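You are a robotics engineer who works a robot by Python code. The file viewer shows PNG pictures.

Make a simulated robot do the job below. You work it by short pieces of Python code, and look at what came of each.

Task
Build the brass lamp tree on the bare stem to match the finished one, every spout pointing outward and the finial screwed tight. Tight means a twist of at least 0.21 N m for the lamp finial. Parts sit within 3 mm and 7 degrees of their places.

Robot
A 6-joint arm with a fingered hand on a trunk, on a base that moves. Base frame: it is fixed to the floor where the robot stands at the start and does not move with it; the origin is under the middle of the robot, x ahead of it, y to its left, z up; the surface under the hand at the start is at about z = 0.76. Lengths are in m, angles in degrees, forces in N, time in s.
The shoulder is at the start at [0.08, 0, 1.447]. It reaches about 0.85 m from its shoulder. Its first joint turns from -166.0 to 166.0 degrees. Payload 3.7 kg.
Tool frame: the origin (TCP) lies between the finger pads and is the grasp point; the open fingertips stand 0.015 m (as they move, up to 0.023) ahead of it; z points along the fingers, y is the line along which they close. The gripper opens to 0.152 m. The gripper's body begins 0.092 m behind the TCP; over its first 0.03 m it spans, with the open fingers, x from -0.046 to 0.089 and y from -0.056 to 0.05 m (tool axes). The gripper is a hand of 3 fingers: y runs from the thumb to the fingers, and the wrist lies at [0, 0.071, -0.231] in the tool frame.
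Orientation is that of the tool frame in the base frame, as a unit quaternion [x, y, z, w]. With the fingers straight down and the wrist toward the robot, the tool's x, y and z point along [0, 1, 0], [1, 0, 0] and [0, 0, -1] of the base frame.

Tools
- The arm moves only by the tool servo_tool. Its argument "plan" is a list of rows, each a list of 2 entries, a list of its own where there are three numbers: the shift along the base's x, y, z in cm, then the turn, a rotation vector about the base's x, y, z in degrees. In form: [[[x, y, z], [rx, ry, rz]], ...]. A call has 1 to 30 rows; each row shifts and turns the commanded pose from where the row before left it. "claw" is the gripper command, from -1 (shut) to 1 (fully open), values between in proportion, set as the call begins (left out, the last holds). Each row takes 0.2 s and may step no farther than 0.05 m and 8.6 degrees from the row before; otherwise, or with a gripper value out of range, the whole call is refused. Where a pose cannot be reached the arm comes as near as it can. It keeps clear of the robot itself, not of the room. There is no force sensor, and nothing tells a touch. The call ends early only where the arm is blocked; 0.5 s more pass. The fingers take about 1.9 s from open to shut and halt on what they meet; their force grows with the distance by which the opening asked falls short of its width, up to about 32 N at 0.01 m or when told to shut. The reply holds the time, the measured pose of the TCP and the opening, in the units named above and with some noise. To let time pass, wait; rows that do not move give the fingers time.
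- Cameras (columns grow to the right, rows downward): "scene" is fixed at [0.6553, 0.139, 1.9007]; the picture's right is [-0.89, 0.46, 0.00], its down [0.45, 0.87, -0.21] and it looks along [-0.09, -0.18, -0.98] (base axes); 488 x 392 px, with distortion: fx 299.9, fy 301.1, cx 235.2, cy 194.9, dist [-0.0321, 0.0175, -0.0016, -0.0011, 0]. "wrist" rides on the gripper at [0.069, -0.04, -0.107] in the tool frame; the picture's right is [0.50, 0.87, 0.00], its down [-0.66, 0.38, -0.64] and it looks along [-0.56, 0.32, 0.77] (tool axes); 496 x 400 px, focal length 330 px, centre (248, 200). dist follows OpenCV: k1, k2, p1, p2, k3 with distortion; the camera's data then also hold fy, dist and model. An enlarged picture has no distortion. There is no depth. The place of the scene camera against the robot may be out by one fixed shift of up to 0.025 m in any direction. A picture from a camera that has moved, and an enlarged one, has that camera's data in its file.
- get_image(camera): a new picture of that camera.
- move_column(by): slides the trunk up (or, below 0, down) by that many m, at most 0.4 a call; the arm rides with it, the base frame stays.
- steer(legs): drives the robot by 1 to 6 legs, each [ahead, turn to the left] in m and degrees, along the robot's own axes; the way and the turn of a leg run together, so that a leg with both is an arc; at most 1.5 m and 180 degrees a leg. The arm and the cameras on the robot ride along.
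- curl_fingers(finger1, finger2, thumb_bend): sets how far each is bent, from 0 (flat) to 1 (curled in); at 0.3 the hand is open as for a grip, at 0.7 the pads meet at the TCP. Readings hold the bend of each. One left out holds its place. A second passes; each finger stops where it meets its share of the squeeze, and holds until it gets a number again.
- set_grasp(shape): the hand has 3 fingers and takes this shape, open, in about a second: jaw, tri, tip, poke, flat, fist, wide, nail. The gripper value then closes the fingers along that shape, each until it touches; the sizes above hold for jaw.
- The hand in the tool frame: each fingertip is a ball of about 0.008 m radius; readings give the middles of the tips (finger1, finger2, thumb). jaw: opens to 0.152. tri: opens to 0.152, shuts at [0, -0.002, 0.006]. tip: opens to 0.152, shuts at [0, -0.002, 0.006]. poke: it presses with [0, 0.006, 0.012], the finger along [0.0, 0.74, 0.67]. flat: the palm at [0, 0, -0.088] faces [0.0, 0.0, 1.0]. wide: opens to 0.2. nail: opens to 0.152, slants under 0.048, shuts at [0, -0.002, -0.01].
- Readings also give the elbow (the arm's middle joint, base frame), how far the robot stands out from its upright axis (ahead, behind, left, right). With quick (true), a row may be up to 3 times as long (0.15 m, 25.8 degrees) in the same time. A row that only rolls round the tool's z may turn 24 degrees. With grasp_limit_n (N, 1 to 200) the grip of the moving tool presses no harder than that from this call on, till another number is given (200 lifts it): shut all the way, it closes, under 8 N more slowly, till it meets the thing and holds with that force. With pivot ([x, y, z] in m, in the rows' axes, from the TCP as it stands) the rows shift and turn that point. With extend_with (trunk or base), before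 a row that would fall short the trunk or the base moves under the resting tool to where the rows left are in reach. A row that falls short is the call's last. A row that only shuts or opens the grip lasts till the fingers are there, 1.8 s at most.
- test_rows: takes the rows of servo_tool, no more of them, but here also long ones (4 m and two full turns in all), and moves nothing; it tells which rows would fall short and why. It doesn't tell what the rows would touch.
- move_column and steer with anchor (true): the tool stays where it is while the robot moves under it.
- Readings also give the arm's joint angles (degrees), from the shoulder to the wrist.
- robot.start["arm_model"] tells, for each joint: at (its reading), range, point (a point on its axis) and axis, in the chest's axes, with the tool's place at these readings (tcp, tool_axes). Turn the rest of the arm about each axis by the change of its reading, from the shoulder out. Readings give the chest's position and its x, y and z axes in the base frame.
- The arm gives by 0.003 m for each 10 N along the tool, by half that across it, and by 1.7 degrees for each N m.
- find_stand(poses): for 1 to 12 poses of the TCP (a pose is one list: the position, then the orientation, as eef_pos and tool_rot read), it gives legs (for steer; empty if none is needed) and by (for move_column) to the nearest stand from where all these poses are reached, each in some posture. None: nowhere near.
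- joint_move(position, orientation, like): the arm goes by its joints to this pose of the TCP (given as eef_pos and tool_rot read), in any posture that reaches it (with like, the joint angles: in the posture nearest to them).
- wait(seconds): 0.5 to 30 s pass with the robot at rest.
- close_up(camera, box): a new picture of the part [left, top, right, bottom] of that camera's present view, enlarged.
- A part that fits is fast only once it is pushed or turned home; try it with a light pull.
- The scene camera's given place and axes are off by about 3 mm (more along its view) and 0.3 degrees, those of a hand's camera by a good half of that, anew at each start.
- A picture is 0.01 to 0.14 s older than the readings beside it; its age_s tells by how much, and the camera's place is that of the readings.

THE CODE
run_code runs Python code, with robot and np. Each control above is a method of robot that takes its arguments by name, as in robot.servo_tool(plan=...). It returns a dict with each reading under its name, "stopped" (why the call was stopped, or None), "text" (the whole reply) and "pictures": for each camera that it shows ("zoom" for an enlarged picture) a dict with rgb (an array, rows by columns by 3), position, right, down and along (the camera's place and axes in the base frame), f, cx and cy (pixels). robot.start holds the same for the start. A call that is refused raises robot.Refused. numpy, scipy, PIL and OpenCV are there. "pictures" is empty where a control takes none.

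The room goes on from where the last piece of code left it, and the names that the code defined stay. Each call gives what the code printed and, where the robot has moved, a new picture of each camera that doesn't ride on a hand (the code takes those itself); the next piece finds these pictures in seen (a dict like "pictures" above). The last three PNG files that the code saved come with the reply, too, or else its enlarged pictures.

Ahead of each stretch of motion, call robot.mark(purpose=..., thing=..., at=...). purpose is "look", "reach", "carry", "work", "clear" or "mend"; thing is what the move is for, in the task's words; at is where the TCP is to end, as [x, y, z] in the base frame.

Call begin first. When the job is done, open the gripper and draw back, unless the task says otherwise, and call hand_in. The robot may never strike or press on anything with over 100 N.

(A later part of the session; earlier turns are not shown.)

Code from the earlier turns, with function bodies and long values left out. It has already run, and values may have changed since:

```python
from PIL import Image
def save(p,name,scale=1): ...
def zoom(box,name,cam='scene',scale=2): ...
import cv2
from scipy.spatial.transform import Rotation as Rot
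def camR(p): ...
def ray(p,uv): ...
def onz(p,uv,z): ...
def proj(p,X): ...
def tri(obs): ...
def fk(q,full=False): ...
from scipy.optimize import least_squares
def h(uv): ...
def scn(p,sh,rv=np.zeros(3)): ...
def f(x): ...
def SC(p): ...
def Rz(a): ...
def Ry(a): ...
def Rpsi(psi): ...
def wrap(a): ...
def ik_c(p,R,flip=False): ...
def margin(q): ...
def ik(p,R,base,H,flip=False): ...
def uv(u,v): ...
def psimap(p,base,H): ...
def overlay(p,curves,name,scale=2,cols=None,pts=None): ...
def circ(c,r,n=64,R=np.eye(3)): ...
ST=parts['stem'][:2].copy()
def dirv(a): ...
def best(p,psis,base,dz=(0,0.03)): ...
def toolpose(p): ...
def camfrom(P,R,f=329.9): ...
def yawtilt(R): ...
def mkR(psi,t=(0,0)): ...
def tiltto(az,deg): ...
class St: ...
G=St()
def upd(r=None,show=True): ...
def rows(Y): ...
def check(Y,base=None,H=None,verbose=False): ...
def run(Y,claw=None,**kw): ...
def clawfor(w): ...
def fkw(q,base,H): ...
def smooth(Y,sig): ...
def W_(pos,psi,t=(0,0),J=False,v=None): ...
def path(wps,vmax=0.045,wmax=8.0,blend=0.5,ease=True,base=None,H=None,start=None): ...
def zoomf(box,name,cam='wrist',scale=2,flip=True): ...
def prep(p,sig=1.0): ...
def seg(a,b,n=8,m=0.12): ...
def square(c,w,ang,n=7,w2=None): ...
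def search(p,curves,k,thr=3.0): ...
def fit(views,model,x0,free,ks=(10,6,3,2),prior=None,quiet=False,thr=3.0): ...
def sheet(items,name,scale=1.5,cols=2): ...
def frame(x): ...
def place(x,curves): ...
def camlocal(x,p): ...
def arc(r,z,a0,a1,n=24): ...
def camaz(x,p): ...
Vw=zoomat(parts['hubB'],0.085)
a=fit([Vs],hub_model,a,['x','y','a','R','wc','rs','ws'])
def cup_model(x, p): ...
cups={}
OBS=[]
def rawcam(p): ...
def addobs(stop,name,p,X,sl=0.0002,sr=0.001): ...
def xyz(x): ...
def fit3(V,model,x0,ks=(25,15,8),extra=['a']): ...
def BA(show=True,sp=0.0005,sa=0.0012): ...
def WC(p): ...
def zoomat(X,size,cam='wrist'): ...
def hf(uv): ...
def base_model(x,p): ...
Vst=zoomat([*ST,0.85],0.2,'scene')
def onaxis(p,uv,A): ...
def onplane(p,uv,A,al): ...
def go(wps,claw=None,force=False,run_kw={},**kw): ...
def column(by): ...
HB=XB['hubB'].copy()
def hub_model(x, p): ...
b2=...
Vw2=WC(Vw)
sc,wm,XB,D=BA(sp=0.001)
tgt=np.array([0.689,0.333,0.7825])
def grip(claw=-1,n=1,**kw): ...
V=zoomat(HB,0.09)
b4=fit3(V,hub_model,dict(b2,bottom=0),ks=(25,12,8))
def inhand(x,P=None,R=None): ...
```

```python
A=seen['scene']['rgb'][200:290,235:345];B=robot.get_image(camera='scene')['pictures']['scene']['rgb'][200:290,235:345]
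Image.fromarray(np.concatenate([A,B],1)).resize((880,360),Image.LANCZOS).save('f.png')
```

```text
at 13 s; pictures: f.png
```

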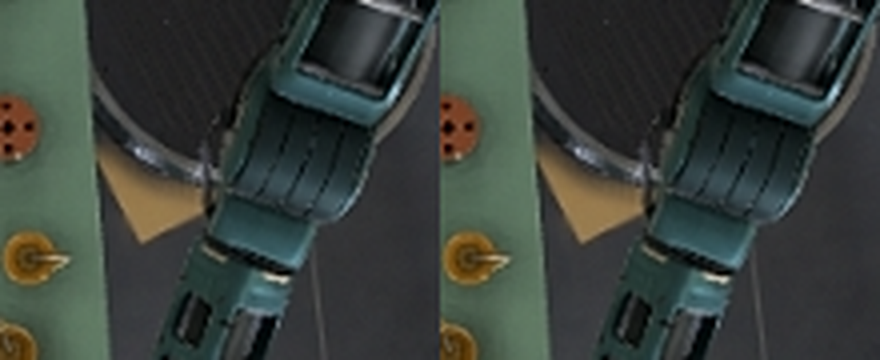

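```python
SH,SRV=sc[:3].copy(),sc[3:].copy()
o_in,R_in=inhand(b4)
robot.mark(purpose='carry',thing='brass hub',at=[ST[0],ST[1],0.945])
column(0.143)
pre=np.r_[ST+0.033*dirv(12),1.068]
Y=path([W_(pre,72,J=True)]);print(check(Y));print(Y[::3].round(3))
```

```text
t=15.0 P=[0.6901 0.3322 0.9254] eef=[0.6902, 0.3316, 0.9252] psi=170.05 tilt=[ 0.   -0.28] w=0.0545 H=1.4761 base=[ 0.1747  0.0007 -0.275 ] q=[-43.5, 42.0, 0.0, 35.5, -38.1, -57.1, -111.4] stopped=None
rows 22 min margin 16.4 end margin 16.4 max joint step 5.3 max tilt 2.3
True
[[  0.69    0.332   0.925 170.049   0.003  -0.283]
 [  0.745   0.239   0.94  158.652  -0.751  -0.909]
 [  0.782   0.116   0.96  144.873  -1.626  -1.039]
 [  0.784  -0.013   0.98  130.962  -2.193  -0.661]
 [  0.75   -0.138   1.001 116.881  -2.271  -0.048]
 [  0.682  -0.247   1.022 102.58   -1.825   0.475]
 [  0.585  -0.331   1.044  87.991  -0.986   0.589]
 [  0.475  -0.379   1.065  74.028  -0.112   0.118]]
at 15 s; pictures: scene
```

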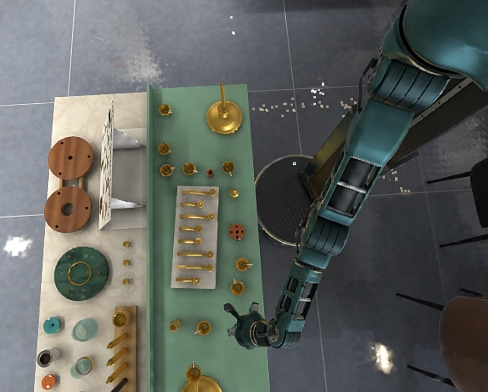

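```python
Vst1=zoomat([*ST,0.93],0.1,'scene')
Y2=path([W_(pre,72)])
if check(Y2): Y=Y2
run(Y)
V=zoomat(G.P+G.R@o_in,0.09)
def fromhand(x,o,R):
    y=dict(x);p=G.P+G.R@o;Rw=G.R@R;z=Rw[:,2];ax=np.cross([0,0,1.],z);n=np.linalg.norm(ax);rv=ax/max(n,1e-12)*np.arctan2(n,z[2])
    Rv=Rot.from_rotvec(-rv).as_matrix()@Rw
    y.update(x=p[0],y=p[1],z=p[2],tx=np.degrees(rv[0]),ty=np.degrees(rv[1]),a=np.degrees(np.arctan2(Rv[1,0],Rv[0,0])));return y
b5=fit3(V,hub_model,fromhand(dict(b4,bottom=1),o_in,R_in),ks=(12,8),extra=['a','tx','ty'])
print(inhand(b5)[0],o_in)
Vt=zoomat([*ST,0.98],0.05)
sheet([WC(G.W),(V,hub_model(b5,V)),Vt,Vst1],'f.png')
```

```text
rows 19 min margin 15.6 end margin 16.4 max joint step 15.8 max tilt 0.3
t=19.4 P=[ 0.4594 -0.3848  1.0697] eef=[0.4594, -0.3847, 1.0695] psi=72.02 tilt=[-0.06  0.01] w=0.0546 H=1.4758 base=[ 0.1729 -0.0008 -0.275 ] q=[53.8, 21.7, 0.0, 105.1, -31.8, -98.9, -139.2] stopped=None
{'x': 0.4625, 'y': -0.3851, 'z': 1.0702, 'a': -112.8561, 'tx': 0.2645, 'ty': 0.5569} ['132/189 med 0.20']
[-0.003   0.0006 -0.0005] [-0.0022  0.0006  0.    ]
at 19 s; pictures: scene, f.png
```

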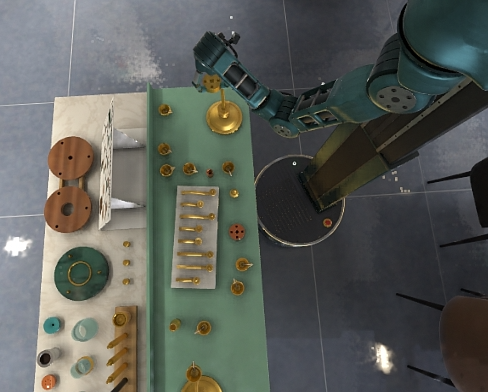

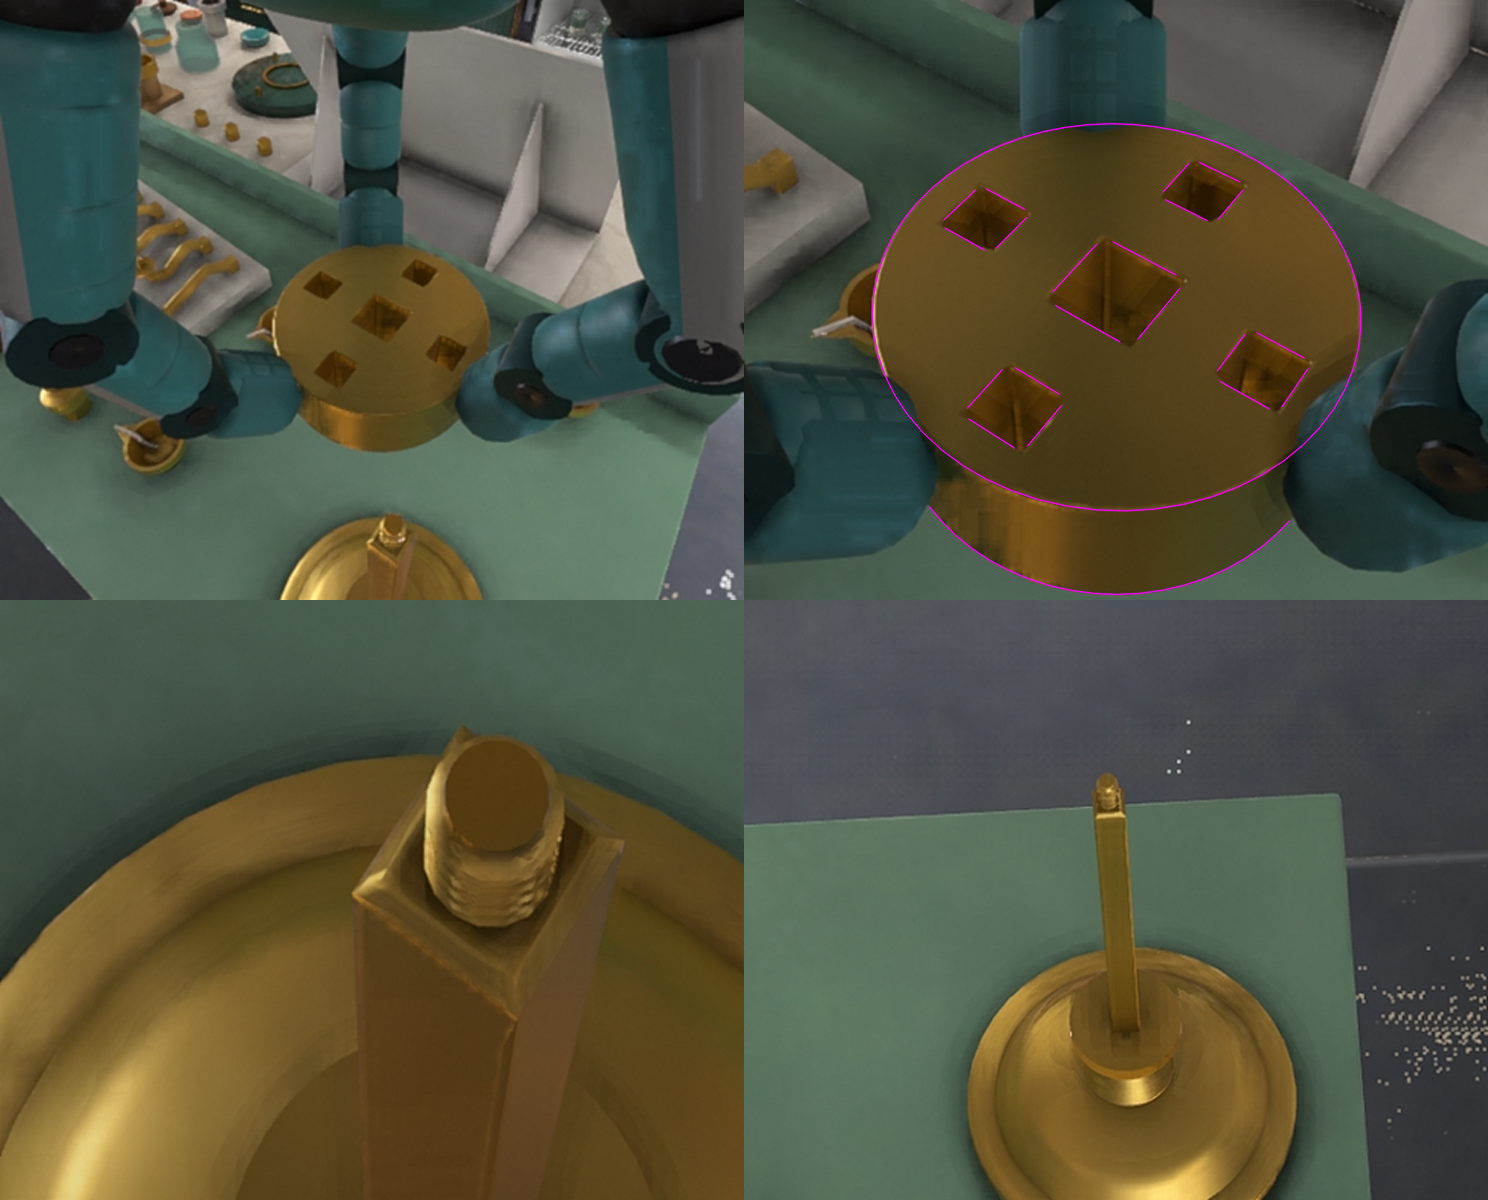

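```python
def sp(x,y,flip=True,scale=1.5):
    w,hh=int(496*scale),int(400*scale);x%=w;y%=hh
    if flip: return np.array([(w-1-x+0.5)/scale-0.5,(hh-1-y+0.5)/scale-0.5])
    return np.array([(x+0.5)/w*488-0.5,(y+0.5)/hh*392-0.5])
T,res=tri([(Vt,sp(499,794)),(Vst1,sp(1107,782,False))]);print(T,res)
def resid(v):
    K=np.array([[v[0]+v[3]*0.7071*np.cos(np.radians(v[4]+45+90*k)),v[1]+v[3]*0.7071*np.sin(np.radians(v[4]+45+90*k)),v[2]] for k in range(4)])
    q=proj(Vt,K);obs=np.array([sp(353,895),sp(516,1020),sp(624,845),sp(464,727)])
    D=np.linalg.norm(q[None]-obs[:,None],axis=2);j=D.argmin(1)
    return np.r_[(q[j]-obs).ravel(),(v[:2]-T[:2])*1e4]
s=least_squares(resid,[T[0],T[1],1.003,0.012,-23.5],x_scale=[1e-3]*4+[1]);print(s.x,s.fun)
def stem_model(x,p):  # origin: centre of the stud's top
    cs=[circ((0,0,0),x['rt'],30)];c=camlocal(x,p);w=x['w']/2;zs=-x['hs']
    K=np.array([[w,w],[-w,w],[-w,-w],[w,-w]]);az=np.degrees(np.arctan2(c[1],c[0]));far=int(np.floor(((az+180)%360)/90))
    L=x.get('L',0.03 if p['position'][2]<1.8 else 0.15)
    for i in range(4):
        if i!=far: cs.append(seg([*K[i],zs],[*K[i],zs-L],16))
        if far not in (i,(i+1)%4): cs.append(seg([*K[i],zs],[*K[(i+1)%4],zs],10))
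    return place(x,cs)
SM=dict(x=T[0],y=T[1],z=T[2],a=s.x[4],rt=0.003,w=s.x[3],hs=T[2]-s.x[2])
SM=fit([Vt],stem_model,SM,['x','y','a','rt','w','hs'],ks=(4,3,2))
S2=fit([Vst1],stem_model,SM,['x','y'],ks=(4,3,2))
Vh=zoomat(xyz(b5),0.1,'scene')
b6=fit([Vh],hub_model,b5,['x','y'],ks=(8,5,3))
print(xyz(b5))
sheet([(Vt,stem_model(SM,Vt)),(Vh,hub_model(b6,Vh)+stem_model(S2,Vst1))],'f.png')
```

```text
[ 0.4263 -0.3955  1.0068] [0.0025 0.0025]
[  0.4264  -0.3969   0.9973   0.0122 -23.4955] [  3.101    0.9658   2.8248  -0.0839   3.205    0.5022   3.3354   0.0038   0.8607 -13.3903]
{'x': 0.4263, 'y': -0.3956, 'a': 65.8592, 'rt': 0.2415, 'w': 0.0475, 'hs': -0.1887} ['0/99 med -1.00']
{'x': 0.4263, 'y': -0.3956} ['0/99 med -1.00']
{'x': 0.4644, 'y': -0.3864} ['13/169 med 0.19']
[ 0.4625 -0.3851  1.0702]
at 19 s; pictures: f.png
```

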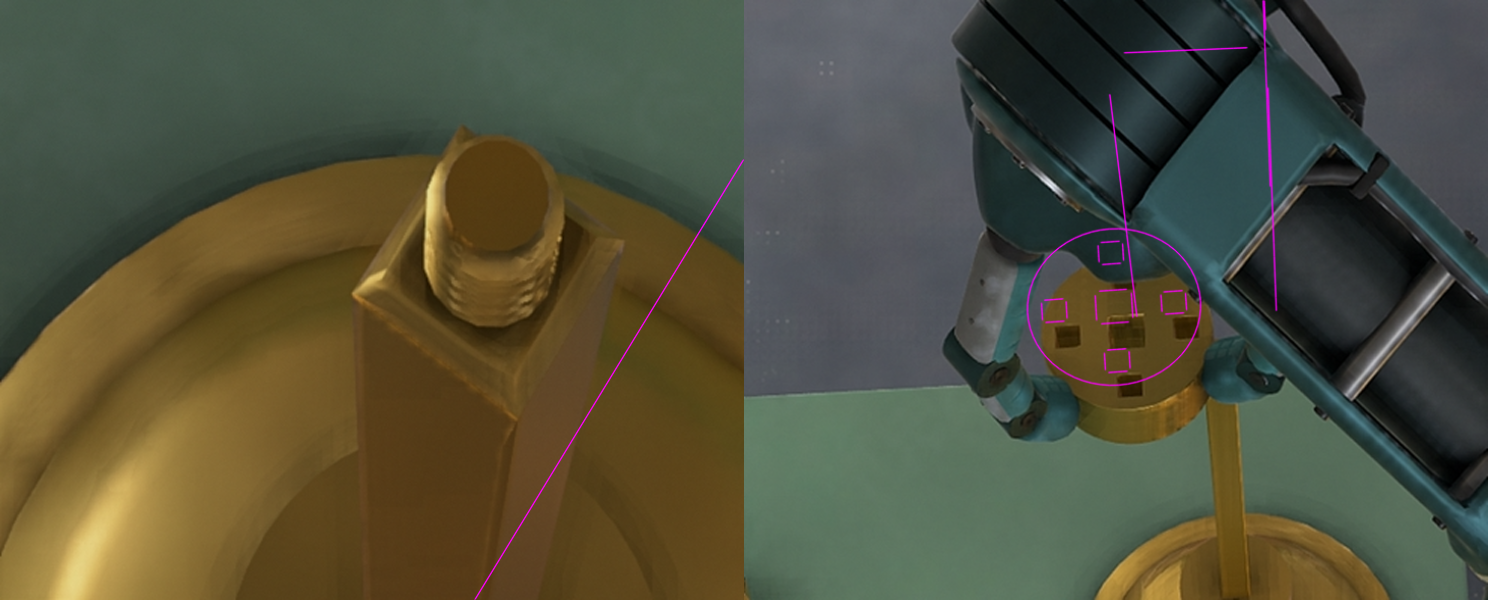

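```python
x0=dict(b5);P_=onz(Vh,sp(1126,330,False),b5['z']);x0['x'],x0['y']=P_[:2]
b6=fit([Vh],hub_model,x0,['x','y'],ks=(4,3,2))
b7=fit([Vh],hub_model,b6,['x','y','R','rs'],ks=(3,2))
addobs('S','hubHand',Vh,xyz(b6),0.0003,0.05);addobs(7,'hubHand',V,xyz(b5),0.0002,0.001)
for st_,Vv,u in (('S',Vst1,sp(1107,782,False)),(7,Vt,sp(499,794))):
    o,d=ray(Vv,u);addobs(st_,'stud',Vv,o+d*np.dot(np.r_[ST,1.018]-o,d),0.0003,0.05)
# far things seen from this stop
V5=zoomat([*xyz(cups['cup5'])],0.1)
def BA(show=True,sp=0.0005,sa=0.0012,skip=()):
    OB=[o for o in OBS if (o[0],o[1]) not in skip]
    names=sorted({o[1] for o in OB});stops=sorted({o[0] for o in OB if o[0]!='S'})
    X0={n:np.mean([o[3]+o[4]@o[2]+(SH if o[0]=='S' else 0) for o in OB if o[1]==n],0) for n in names}
    def unpack(v):
        X={n:X0[n]+v[14+3*i:17+3*i] for i,n in enumerate(names)};k=14+3*len(names)
        return v[:6],v[6:12],X,{s:v[k+6*i:k+6*i+6] for i,s in enumerate(stops)}
    def res(v,det=False):
        sc,wm,X,D=unpack(v);r=[];rr=[]
        for st_,n,Xc,o,R,sl,sr in OB:
            if st_=='S': o2=o+sc[:3];R2=Rot.from_rotvec(sc[3:]).as_matrix()@R
            else: o2=o+R@wm[:3]+D[st_][:3];R2=Rot.from_rotvec(D[st_][3:]).as_matrix()@R@Rot.from_rotvec(wm[3:]).as_matrix()
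            s=1+(v[12] if n.startswith('cup') else v[13] if n.startswith('hub') else 0)
            e=(X[n]-o2)@R2-Xc*s;u=Xc/np.linalg.norm(Xc);al=e@u;r+=list((e-al*u)/sl)+[al/sr];rr.append((st_,n,round(float(np.linalg.norm(e-al*u))*1e3,2),round(float(al)*1e3,2)))
        if det: return rr
        zc=[X[n][2] for n in names if n.startswith('cup')];r+=list((np.array(zc)-np.mean(zc))/0.0001)
        r+=list(sc[:3]/0.015)+list(sc[3:]/0.005)+list(wm[:3]/0.0018)+list(wm[3:]/0.003)+list(v[12:14]/0.03)
        for s in stops: r+=list(D[s][:3]/sp)+list(D[s][3:]/sa)
        return np.array(r)
    s=least_squares(res,np.zeros(14+3*len(names)+6*len(stops)),x_scale=1e-3,loss='soft_l1',f_scale=2)
    sc,wm,X,D=unpack(s.x);cov=np.linalg.inv(s.jac.T@s.jac);sd=np.sqrt(np.diag(cov))
    if show:
        print('scene',sc,'+-',sd[:6]);print('wrist',wm,'+-',sd[6:12]);print('scale',s.x[12:14],sd[12:14])
        for k in stops: print('stop',k,(D[k][:3]*1e3).round(2),np.degrees(D[k][3:]).round(3))
        print([r for r in res(s.x,True) if r[2]>0.3 or (r[0]!='S' and abs(r[3])>1.5)],'cost',s.cost)
    return sc,wm,X,D
sc,wm,XB,D=BA(sp=0.0007)
for k,v in XB.items(): print(k,v)
```

```text
{'x': 0.4647, 'y': -0.3757} ['95/169 med 0.43']
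{'x': 0.4648, 'y': -0.3758, 'R': 0.0288, 'rs': 0.02} ['101/169 med 0.32']
scene [-0.0115 -0.0032  0.0163 -0.002   0.0018  0.0081] +- [0.004  0.0038 0.0028 0.0032 0.0035 0.0021]
wrist [ 0.0005  0.0004  0.0006  0.0003  0.0023 -0.0002] +- [0.0008 0.0012 0.0011 0.0019 0.0021 0.0018]
scale [0.0185 0.0044] [0.0039 0.0048]
stop 0 [-0.   -0.51  0.16] [-0.019 -0.001  0.027]
stop 2 [-0.22  0.14  0.06] [0.005 0.016 0.001]
stop 4 [ 0.51 -0.1  -0.09] [-0.004 -0.014 -0.006]
stop 7 [-0.24  0.47 -0.16] [ 0.016  0.014 -0.001]
[('S', 'pt0', 0.33, 16.17), (0, 'pt0', 0.32, 2.26), (0, 'pt1', 0.02, 4.73), ('S', 'pt2', 0.37, 16.26), (0, 'pt2', 0.37, 2.08), (0, 'pt3', 0.03, 3.38), (0, 'pt7', 0.06, 12.38), (0, 'pt8', 0.2, 11.89), (7, 'stud', 0.26, 1.72)] cost 7.7960157304243145
cup1 [ 0.635  -0.5265  0.7916]
cup2 [ 0.7053 -0.3713  0.7916]
cup3 [ 0.7329 -0.2864  0.7916]
cup4 [ 0.6504 -0.2523  0.7916]
cup5 [ 0.5111 -0.1882  0.7916]
cup6 [0.6296 0.1662 0.7916]
cup7 [0.6831 0.233  0.7916]
cup8 [0.8493 0.3005 0.7916]
hubB [0.6901 0.3352 0.7822]
hubHand [ 0.4641 -0.3851  1.0686]
pt0 [ 0.6087 -0.1193  0.8264]
pt1 [ 0.7193 -0.211   0.7863]
pt2 [ 0.5785 -0.1352  0.7874]
pt3 [ 0.5846 -0.2011  0.7973]
pt7 [ 0.6407 -0.6521  0.7618]
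pt8 [ 0.6408 -0.6523  0.8107]
stud [ 0.4263 -0.3973  1.0155]
at 19 s; pictures: 082_zoom.png
```

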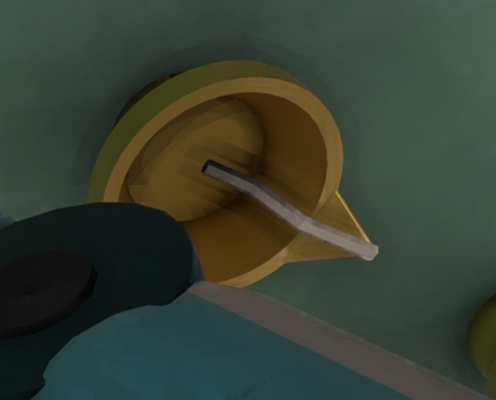

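```python
SH,SRV=sc[:3].copy(),sc[3:].copy();WM=wm.copy()
def RC(p):
    """re-apply the present calibration to a stored picture"""
    o,R=rawcam(p);q={k:v for k,v in p.items() if k!='raw'};q['position']=o;q['right'],q['down'],q['along']=R.T
    return SC(q) if o[2]>1.8 else WC(q)
Vt,Vst1,V,Vst=RC(Vt),RC(Vst1),RC(V),RC(Vst)
T,res=tri([(Vt,sp(499,794)),(Vst1,sp(1107,782,False))]);print(T,res)
T=onz(Vt,sp(499,794),T[2])
s=least_squares(resid,[T[0],T[1],1.003,0.012,-23.5],x_scale=[1e-3]*4+[1]);print(s.x,s.fun)
SM=dict(x=T[0],y=T[1],z=T[2],a=s.x[4],rt=0.003,w=s.x[3],hs=T[2]-s.x[2])
SM=fit([Vt],stem_model,SM,['x','y','a','rt','w','hs'],ks=(4,3,2),prior=dict(rt=0.0005,w=0.0005,hs=0.001))
S2=fit([Vst1],stem_model,SM,['x','y'],ks=(4,3,2))
bs=fit([Vst],base_model,dict(x=SM['x'],y=SM['y'],z=0.765,R=0.075),['x','y','R'],ks=(6,4,3))
b5=fit3(V,hub_model,dict(b5,R=0.0294,rs=0.0203,wc=0.0124,ws=0.0085),ks=(12,8),extra=['a','tx','ty']);o_in,R_in=inhand(b5);print(o_in,G.last['fingertips'])
sheet([(Vt,stem_model(SM,Vt)),(Vst1,stem_model(S2,Vst1))],'f.png')
```

```text
[ 0.4265 -0.3976  1.0153] [0.0005 0.0005]
[  0.4269  -0.3979   0.9995   0.012  -23.3614] [-0.1645  0.6553 -0.4641 -0.4379 -0.0147  0.0912  0.1428 -0.3683 -0.0358  0.5693]
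{'x': 0.4269, 'y': -0.3978, 'a': -22.6676, 'rt': 0.003, 'w': 0.0121, 'hs': 0.0159} ['71/99 med 0.22']
{'x': 0.4263, 'y': -0.399} ['51/99 med 0.44']
{'x': 0.4258, 'y': -0.3974, 'R': 0.0748} ['61/70 med 0.10']
{'x': 0.4638, 'y': -0.3857, 'z': 1.0695, 'a': -112.7404, 'tx': 0.2852, 'ty': 0.6444} ['123/189 med 0.27']
[-0.0044  0.0005  0.0002] [[0.0256, 0.0149, 0.0051], [-0.0321, 0.0193, 0.0061], [-0.0002, -0.0334, 0.0056]]
at 19 s; pictures: f.png
```

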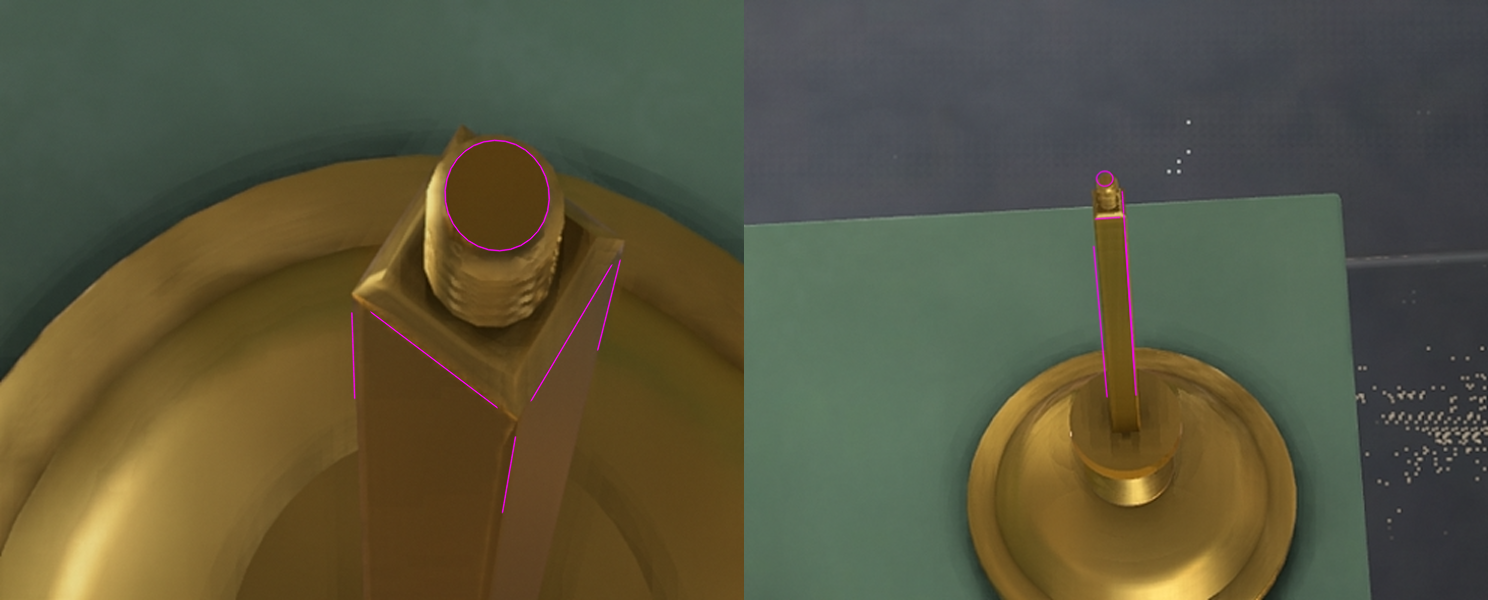

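```python
ST=np.array([SM['x'],SM['y']]);SA=-23.0
def toolfor(o,R,X,a,t=(0,0)):
    Rw=Rot.from_rotvec(np.radians([t[0],t[1],0])).as_matrix()@Rz(a);Rt=Rw@R.T
    y,tt=yawtilt(Rt);return np.array(X)-Rt@o,G.psi+float(wrap(y-G.psi)),tt
def report(x,X,a):
    y=fromhand(x,o_in,R_in);print('part at',xyz(y),'err mm',((xyz(y)-X)*1e3).round(1),'ang',round(float(wrap(y['a']-a)),2),'tilt',round(y['tx'],2),round(y['ty'],2));return y
X=np.r_[ST,1.040]
go([W_(*toolfor(o_in,R_in,X+[0,0,0.012],SA-90)),W_(*toolfor(o_in,R_in,X,SA-90))],vmax=0.02)
report(b5,X,SA-90)
Vh=zoomat(X-[0,0,0.01],0.1,'scene');y=fromhand(b5,o_in,R_in)
sheet([(WC(G.W),hub_model(y,G.W)),(Vh,hub_model(y,Vh)+stem_model(SM,Vh))],'f.png')
```

```text
rows 4 min margin 17.2 end margin 23.0 max joint step 2.6 max tilt 0.7
t=20.8 P=[ 0.421  -0.3957  1.0387] eef=[0.4204, -0.3959, 1.0393] psi=71.60 tilt=[-0.16 -0.38] w=0.0546 H=1.4758 base=[ 0.173  -0.0012 -0.275 ] q=[59.6, 17.5, 0.0, 104.4, -28.7, -92.3, -140.2] stopped=None
part at [ 0.4253 -0.3967  1.0386] err mm [-1.6  1.1 -1.4] ang -0.16 tilt 0.19 0.25
at 21 s; pictures: scene, f.png
```

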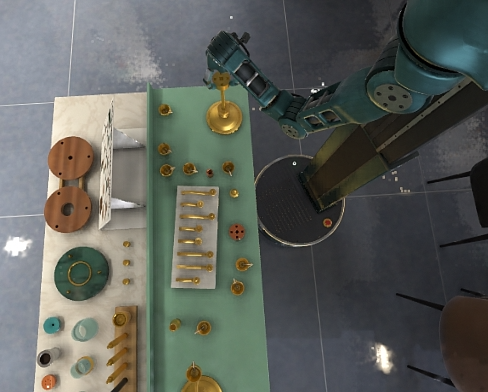

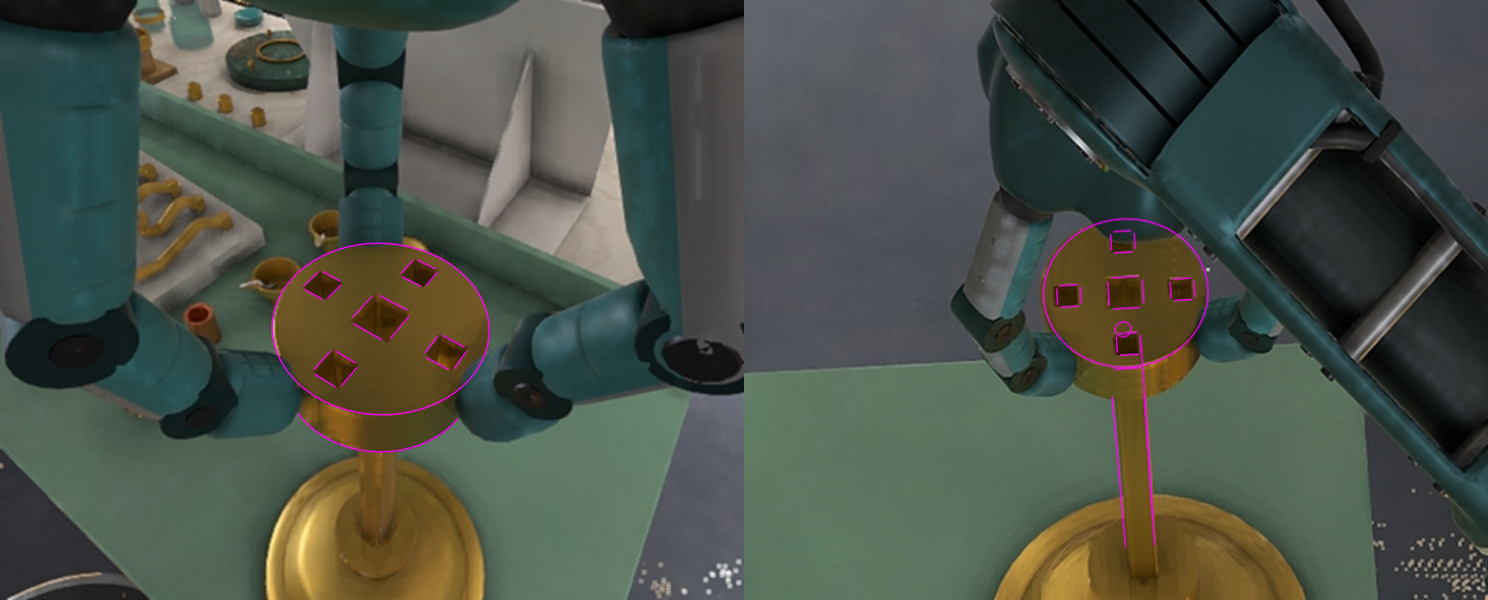

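```python
X=np.r_[ST,1.026]
go([W_(*toolfor(o_in,R_in,np.r_[ST,1.037],SA-90)),W_(*toolfor(o_in,R_in,X,SA-90))],vmax=0.006)
report(b5,X,SA-90);
```

```text
rows 4 min margin 23.4 end margin 25.4 max joint step 1.0 max tilt 0.7
t=22.1 P=[ 0.4228 -0.3966  1.0274] eef=[0.4224, -0.3966, 1.0263] psi=71.54 tilt=[-0.35 -0.72] w=0.0546 H=1.4758 base=[ 0.1725 -0.001  -0.275 ] q=[59.6, 17.0, 0.0, 102.3, -28.5, -89.7, -138.7] stopped=None
part at [ 0.4271 -0.3976  1.0273] err mm [0.3 0.2 1.3] ang -0.22 tilt 0.0 -0.08
at 22 s; pictures: scene
```

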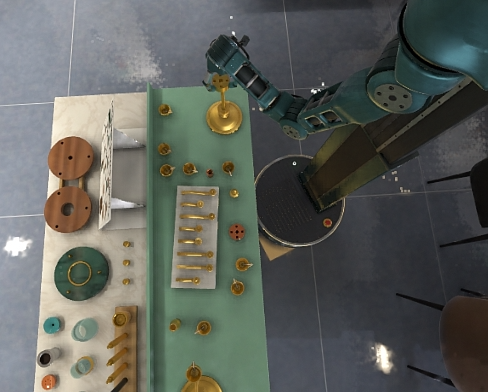

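```python
X=np.r_[ST,1.010]
go([W_(*toolfor(o_in,R_in,X,SA-90))],vmax=0.005)
y=report(b5,X,SA-90)
V=zoomat(xyz(y),0.075);y2=fit([V],hub_model,dict(y,bottom=0),['x','y','z','a','tx','ty'],ks=(6,4,3,2));print(inhand(y2)[0],o_in)
Vb=zoomat([*ST,0.8],0.17,'scene');fit([Vb],base_model,bs,['x','y'],ks=(6,4,3))
sheet([(V,hub_model(y2,V)+stem_model(SM,V)[:1]),(Vb,base_model(bs,Vb))],'f.png')
```

```text
rows 5 min margin 25.5 end margin 28.2 max joint step 0.9 max tilt 0.8
t=23.4 P=[ 0.4231 -0.3989  1.0244] eef=[0.421, -0.3975, 1.0245] psi=72.10 tilt=[-1.29 -1.01] w=0.0551 H=1.4754 base=[ 0.1698  0.0045 -0.2693] q=[59.7, 16.9, 0.0, 101.1, -28.4, -87.8, -138.3] stopped=None
part at [ 0.4274 -0.3998  1.0244] err mm [ 0.5 -2.  14.4] ang 0.33 tilt -0.94 -0.37
{'x': 0.4277, 'y': -0.3997, 'z': 1.0261, 'a': -112.5765, 'tx': 0.2119, 'ty': 0.7231} ['105/169 med 0.23']
[-0.0047  0.0006 -0.0016] [-0.0044  0.0005  0.0002]
{'x': 0.4257, 'y': -0.3975} ['61/70 med 0.11']
at 23 s; pictures: scene, f.png
```

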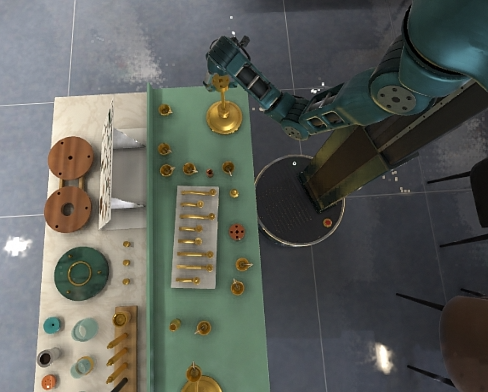

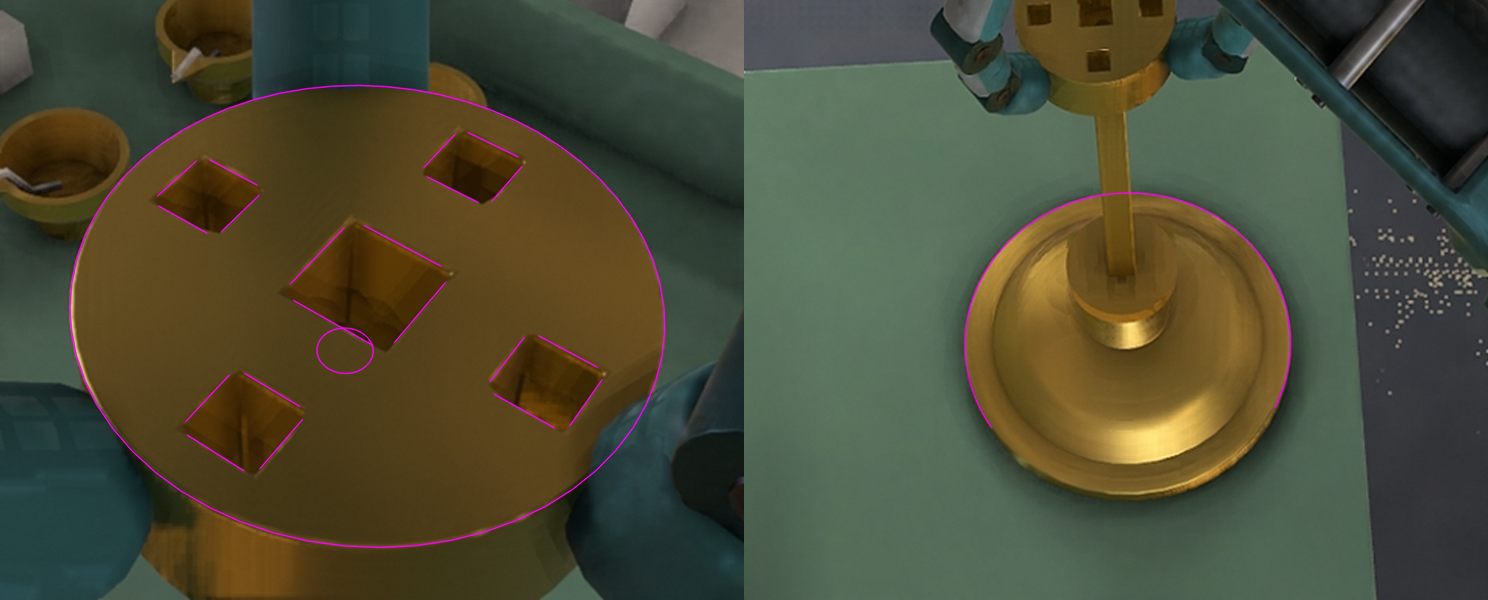

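```python
print(G.last['text'])
def enh(p,lo=1,hi=99.5):
    q=dict(p);a=p['rgb'].astype(float);l,hh=np.percentile(a,[lo,hi]);q['rgb']=(np.clip((a-l)/(hh-l),0,1)**0.8*255).astype(np.uint8);return q
V=zoomat(xyz(y2)-[0,0,0.004],0.03);Vh=zoomat(xyz(y2),0.1,'scene')
y3=fit([Vh],hub_model,y2,['x','y'],ks=(4,3,2))
Vc=zoomat([*ST,0.84],0.12)
q=enh(Vh);c=proj(Vh,xyz(y2))[0].astype(int);q['rgb']=cv2.resize(q['rgb'][c[1]-70:c[1]+90,c[0]-100:c[0]+100],(488,392),interpolation=cv2.INTER_CUBIC)
sheet([enh(V),q,(Vc,[circ((*ST,0.838),0.024),circ((*ST,0.765),0.075)]+stem_model(dict(SM,L=0.16),Vc)),WC(G.W)],'f.png')
```

```text
clock: 23.4
eef_pos: [0.421, -0.3975, 1.0245]
tool_rot: [0.156, 0.988, -0.01, 0.01]
width: 0.0551
shape: jaw
bend: [0.6, 0.55, 0.55]
fingertips: [[0.0266, 0.0146, 0.0043], [-0.0336, 0.0183, 0.0045], [-0.0002, -0.0334, 0.0056]]
joint angles: [59.7, 16.9, 0.0, 101.1, -28.4, -87.8, -138.3]
elbow: [0.3193, -0.1174, 1.1574]
joints allow a turn about the tool's z of: [50.0, -30.0]
trunk travel left (down, up): [-0.836, 0.004]
robot x, y, heading: [0.1703, 0.0028, -0.3]
stands out: [0.327, 0.268, 0.304, 0.471]
chest position: [0.1698, 0.0045, 1.4754]
chest axes: [[1.0, -0.0047, 0.0022], [0.0047, 1.0, -0.0036], [-0.0022, 0.0036, 1.0]]
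{'x': 0.4282, 'y': -0.3987} ['106/169 med 0.30']
at 23 s; pictures: f.png
```

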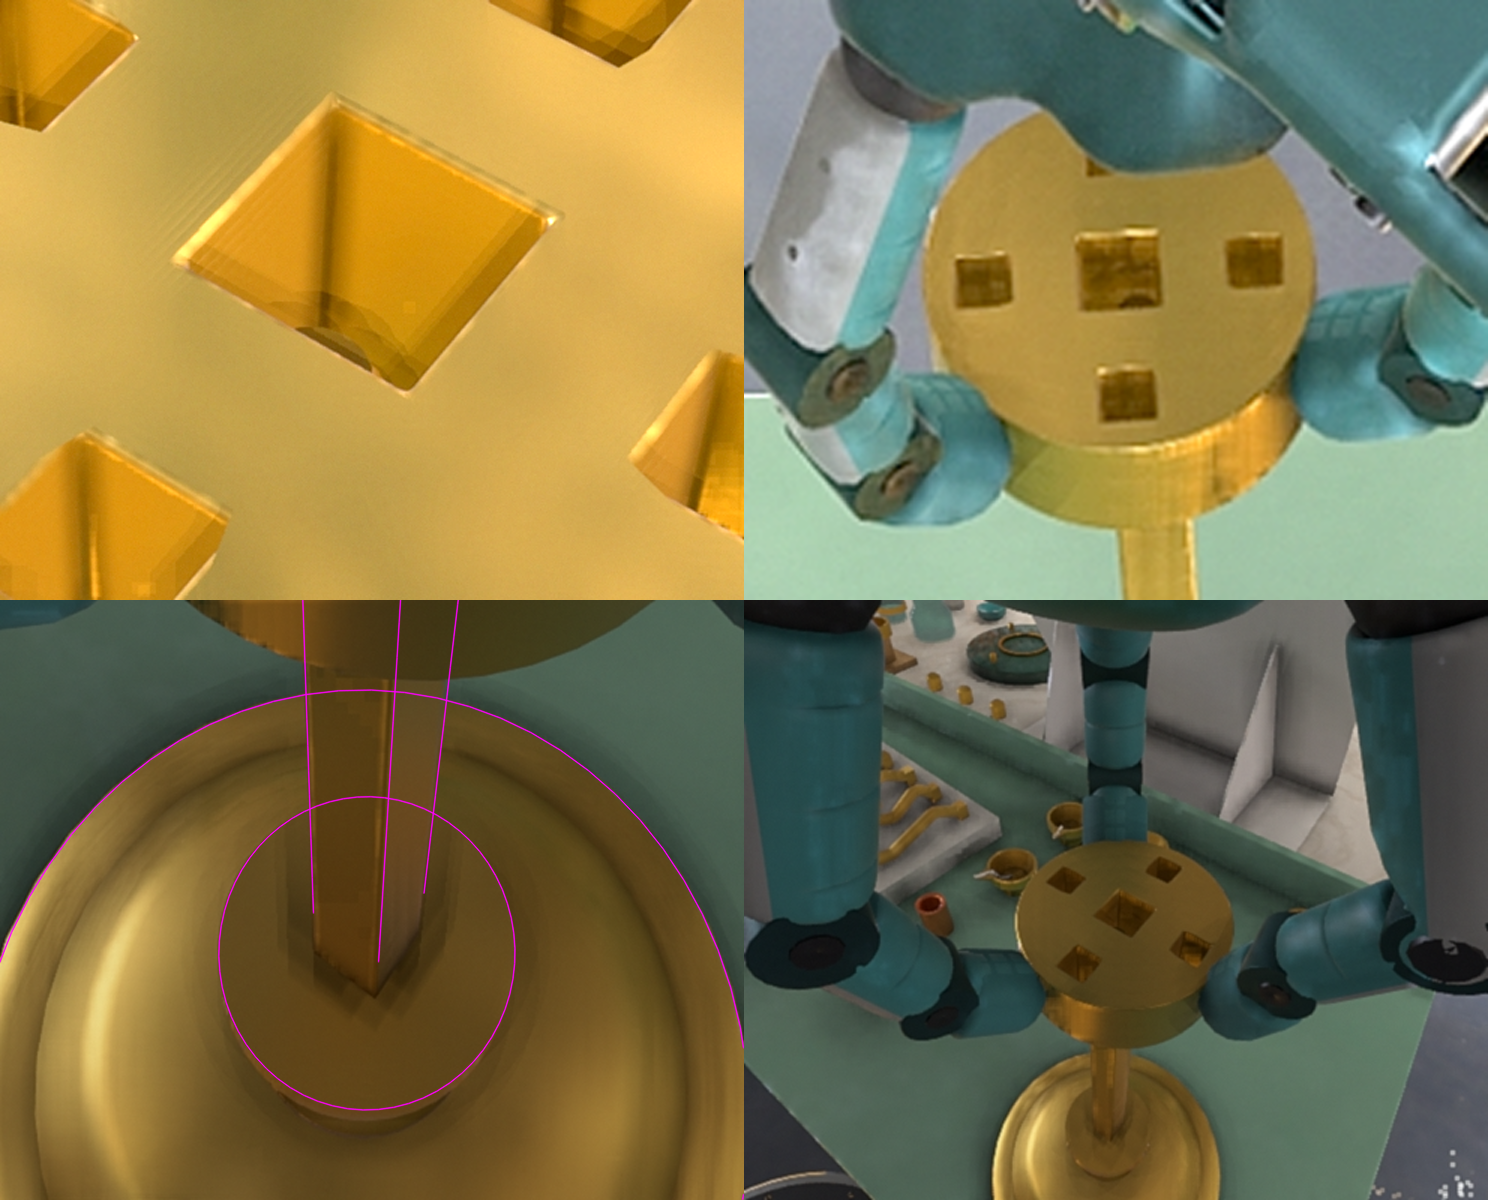

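```python
zt=1.0153
A=onz(V,sp(333,326),zt);d=A[:2]-V['position'][:2];d/=np.linalg.norm(d);Aw=A[:2]-0.0033*d
px=np.array([c[0]-100+(1137-744+0.5)/744*200-0.5,c[1]-70+(294+0.5)/600*160-0.5])
A=onz(Vh,px,zt);d=A[:2]-Vh['position'][:2];d/=np.linalg.norm(d);As=A[:2]-0.0033*d
print('stud wrist',Aw,'hub',xyz(y2),(Aw-xyz(y2)[:2])*1e3)
print('stud scene',As,'hub',xyz(y3),(As-xyz(y3)[:2])*1e3)
def low_model(x,p):
    az,d=camaz(x,p)
    cs=[arc(x['R'],0,az+105,az+165,25),arc(x['R'],0,az-165,az-105,25)] if p['position'][2]<1.8 else [arc(x['R'],0,az+70,az+160,30),arc(x['R'],0,az-160,az-70,30)]
    if x.get('collar',1): cs.append(arc(x['Rc'],x['hc'],az-130,az+130,50))
    return place(x,cs)
LM=dict(x=ST[0],y=ST[1],z=0.765,R=0.075,Rc=0.024,hc=0.073)
lw=fit([Vc],low_model,LM,['x','y','R','Rc','hc'],ks=(4,3,2),thr=1.5)
ls=fit([Vb],low_model,LM,['x','y','R','Rc','hc'],ks=(4,3,2),thr=1.5)
```

```text
stud wrist [ 0.4275 -0.3983] hub [ 0.4277 -0.3997  1.0261] [-0.1788  1.4211]
stud scene [ 0.4261 -0.3976] hub [ 0.4282 -0.3987  1.0261] [-2.1789  1.1181]
{'x': 0.4267, 'y': -0.3977, 'R': 0.0752, 'Rc': 0.024, 'hc': 0.074} ['81/100 med 0.13']
{'x': 0.4257, 'y': -0.3975, 'R': 0.0748, 'Rc': 0.0241, 'hc': 0.0734} ['85/110 med 0.10']
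at 23 s; pictures: none, as the robot has not moved
```

```python
ST=np.array([0.4260,-0.3980])
robot.mark(purpose='mend',thing='brass hub',at=[0.422,-0.397,1.029])
X=np.r_[ST,1.0295]
go([W_(*toolfor(o_in,R_in,X,SA-90))],vmax=0.008,start=G.cmd)
y=report(b5,X,SA-90)
V=zoomat(xyz(y),0.08);y2=fit([V],hub_model,dict(y,bottom=1),['x','y','z','a','tx','ty'],ks=(8,6,4,3,2));print(inhand(y2)[0],o_in)
Vc=zoomat([*ST,0.84],0.13);lw=fit([Vc],low_model,dict(LM,R=0.0752,hc=0.074),['x','y'],ks=(8,4,3,2),thr=1.5)
Vh=zoomat(xyz(y2)-[0,0,0.03],0.1,'scene');y3=fit([Vh],hub_model,y2,['x','y'],ks=(4,3,2))
s3=fit([Vh],stem_model,dict(SM,x=ST[0],y=ST[1],hs=0.06,L=0.1,w=0.0118),['x'],ks=(4,3,2))
sheet([(V,hub_model(y2,V)),(Vh,hub_model(y3,Vh)+stem_model(s3,Vh))],'f.png')
```

```text
rows 4 min margin 25.2 end margin 25.2 max joint step 1.3 max tilt 0.7
t=24.5 P=[ 0.4223 -0.3975  1.0294] eef=[0.4207, -0.3996, 1.0275] psi=72.05 tilt=[-0.34 -0.73] w=0.0551 H=1.4755 base=[ 0.1727 -0.0008 -0.2807] q=[59.8, 17.1, 0.0, 102.4, -28.2, -89.7, -139.4] stopped=None
part at [ 0.4266 -0.3985  1.0293] err mm [ 0.6 -0.5 -0.2] ang 0.29 tilt 0.0 -0.09
{'x': 0.4269, 'y': -0.3985, 'z': 1.0298, 'a': -112.6992, 'tx': 0.7143, 'ty': 0.6705} ['106/189 med 0.36']
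[-0.0047  0.0005 -0.0004] [-0.0044  0.0005  0.0002]
{'x': 0.4272, 'y': -0.3954} ['64/100 med 0.33']
{'x': 0.4284, 'y': -0.3986} ['112/169 med 0.17']
{'x': 0.4261} ['48/99 med 0.64']
at 25 s; pictures: scene, f.png
```

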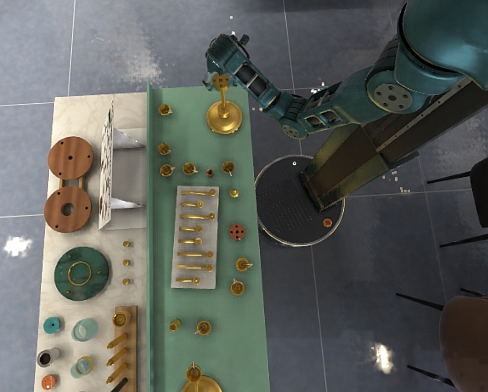

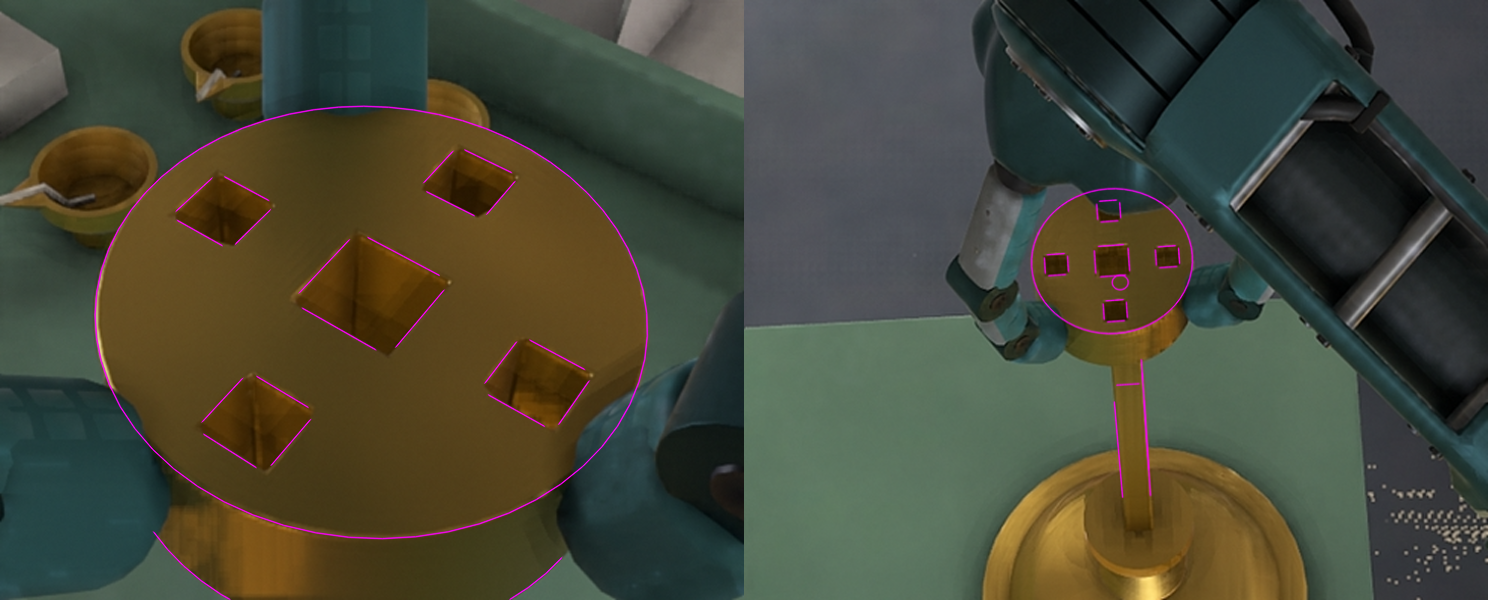

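```python
def shaft_model(x,p):   # silhouette edges of the square shaft between z0 and z1; 'l' shifts it across the view
    o=np.array([x['x'],x['y']]);d=o-p['position'][:2];d/=np.linalg.norm(d);n=np.array([-d[1],d[0]]);o=o+x.get('l',0)*n
    K=np.array([o+x['w']*0.7071*dirv(x['a']+45+90*k) for k in range(4)]);s=K@n
    return [seg([*K[i],x['z0']],[*K[i],x['z1']],25,0) for i in (s.argmin(),s.argmax())]
def lateral(p,o):
    d=np.array(o[:2])-p['position'][:2];d/=np.linalg.norm(d);return np.array([-d[1],d[0]])
Vs_=zoomat([*ST,0.965],0.08)
sw=fit([Vs_],shaft_model,dict(x=y2['x'],y=y2['y'],a=SA,w=0.0115,z0=0.93,z1=0.955,l=0.002),['l','w'],ks=(12,8,4,3),thr=1.5)
ss=fit([Vh],shaft_model,dict(x=y3['x'],y=y3['y'],a=SA,w=0.012,z0=0.915,z1=0.955,l=-0.002),['l','w'],ks=(4,3,2))
N=np.array([lateral(Vs_,ST),lateral(Vh,ST)]);off=np.linalg.solve(N,[sw['l'],ss['l']]);print(N,off*1e3)
sheet([(Vs_,shaft_model(sw,Vs_)),(Vh,shaft_model(ss,Vh))],'f.png')
```

```text
{'l': 0.003, 'w': 0.012} ['24/50 med 0.39']
{'l': -0.0021, 'w': 0.0113} ['47/50 med 0.10']
[[-0.1785  0.9839]
 [ 0.9259 -0.3777]] [-1.1431  2.8314]
at 25 s; pictures: f.png
```

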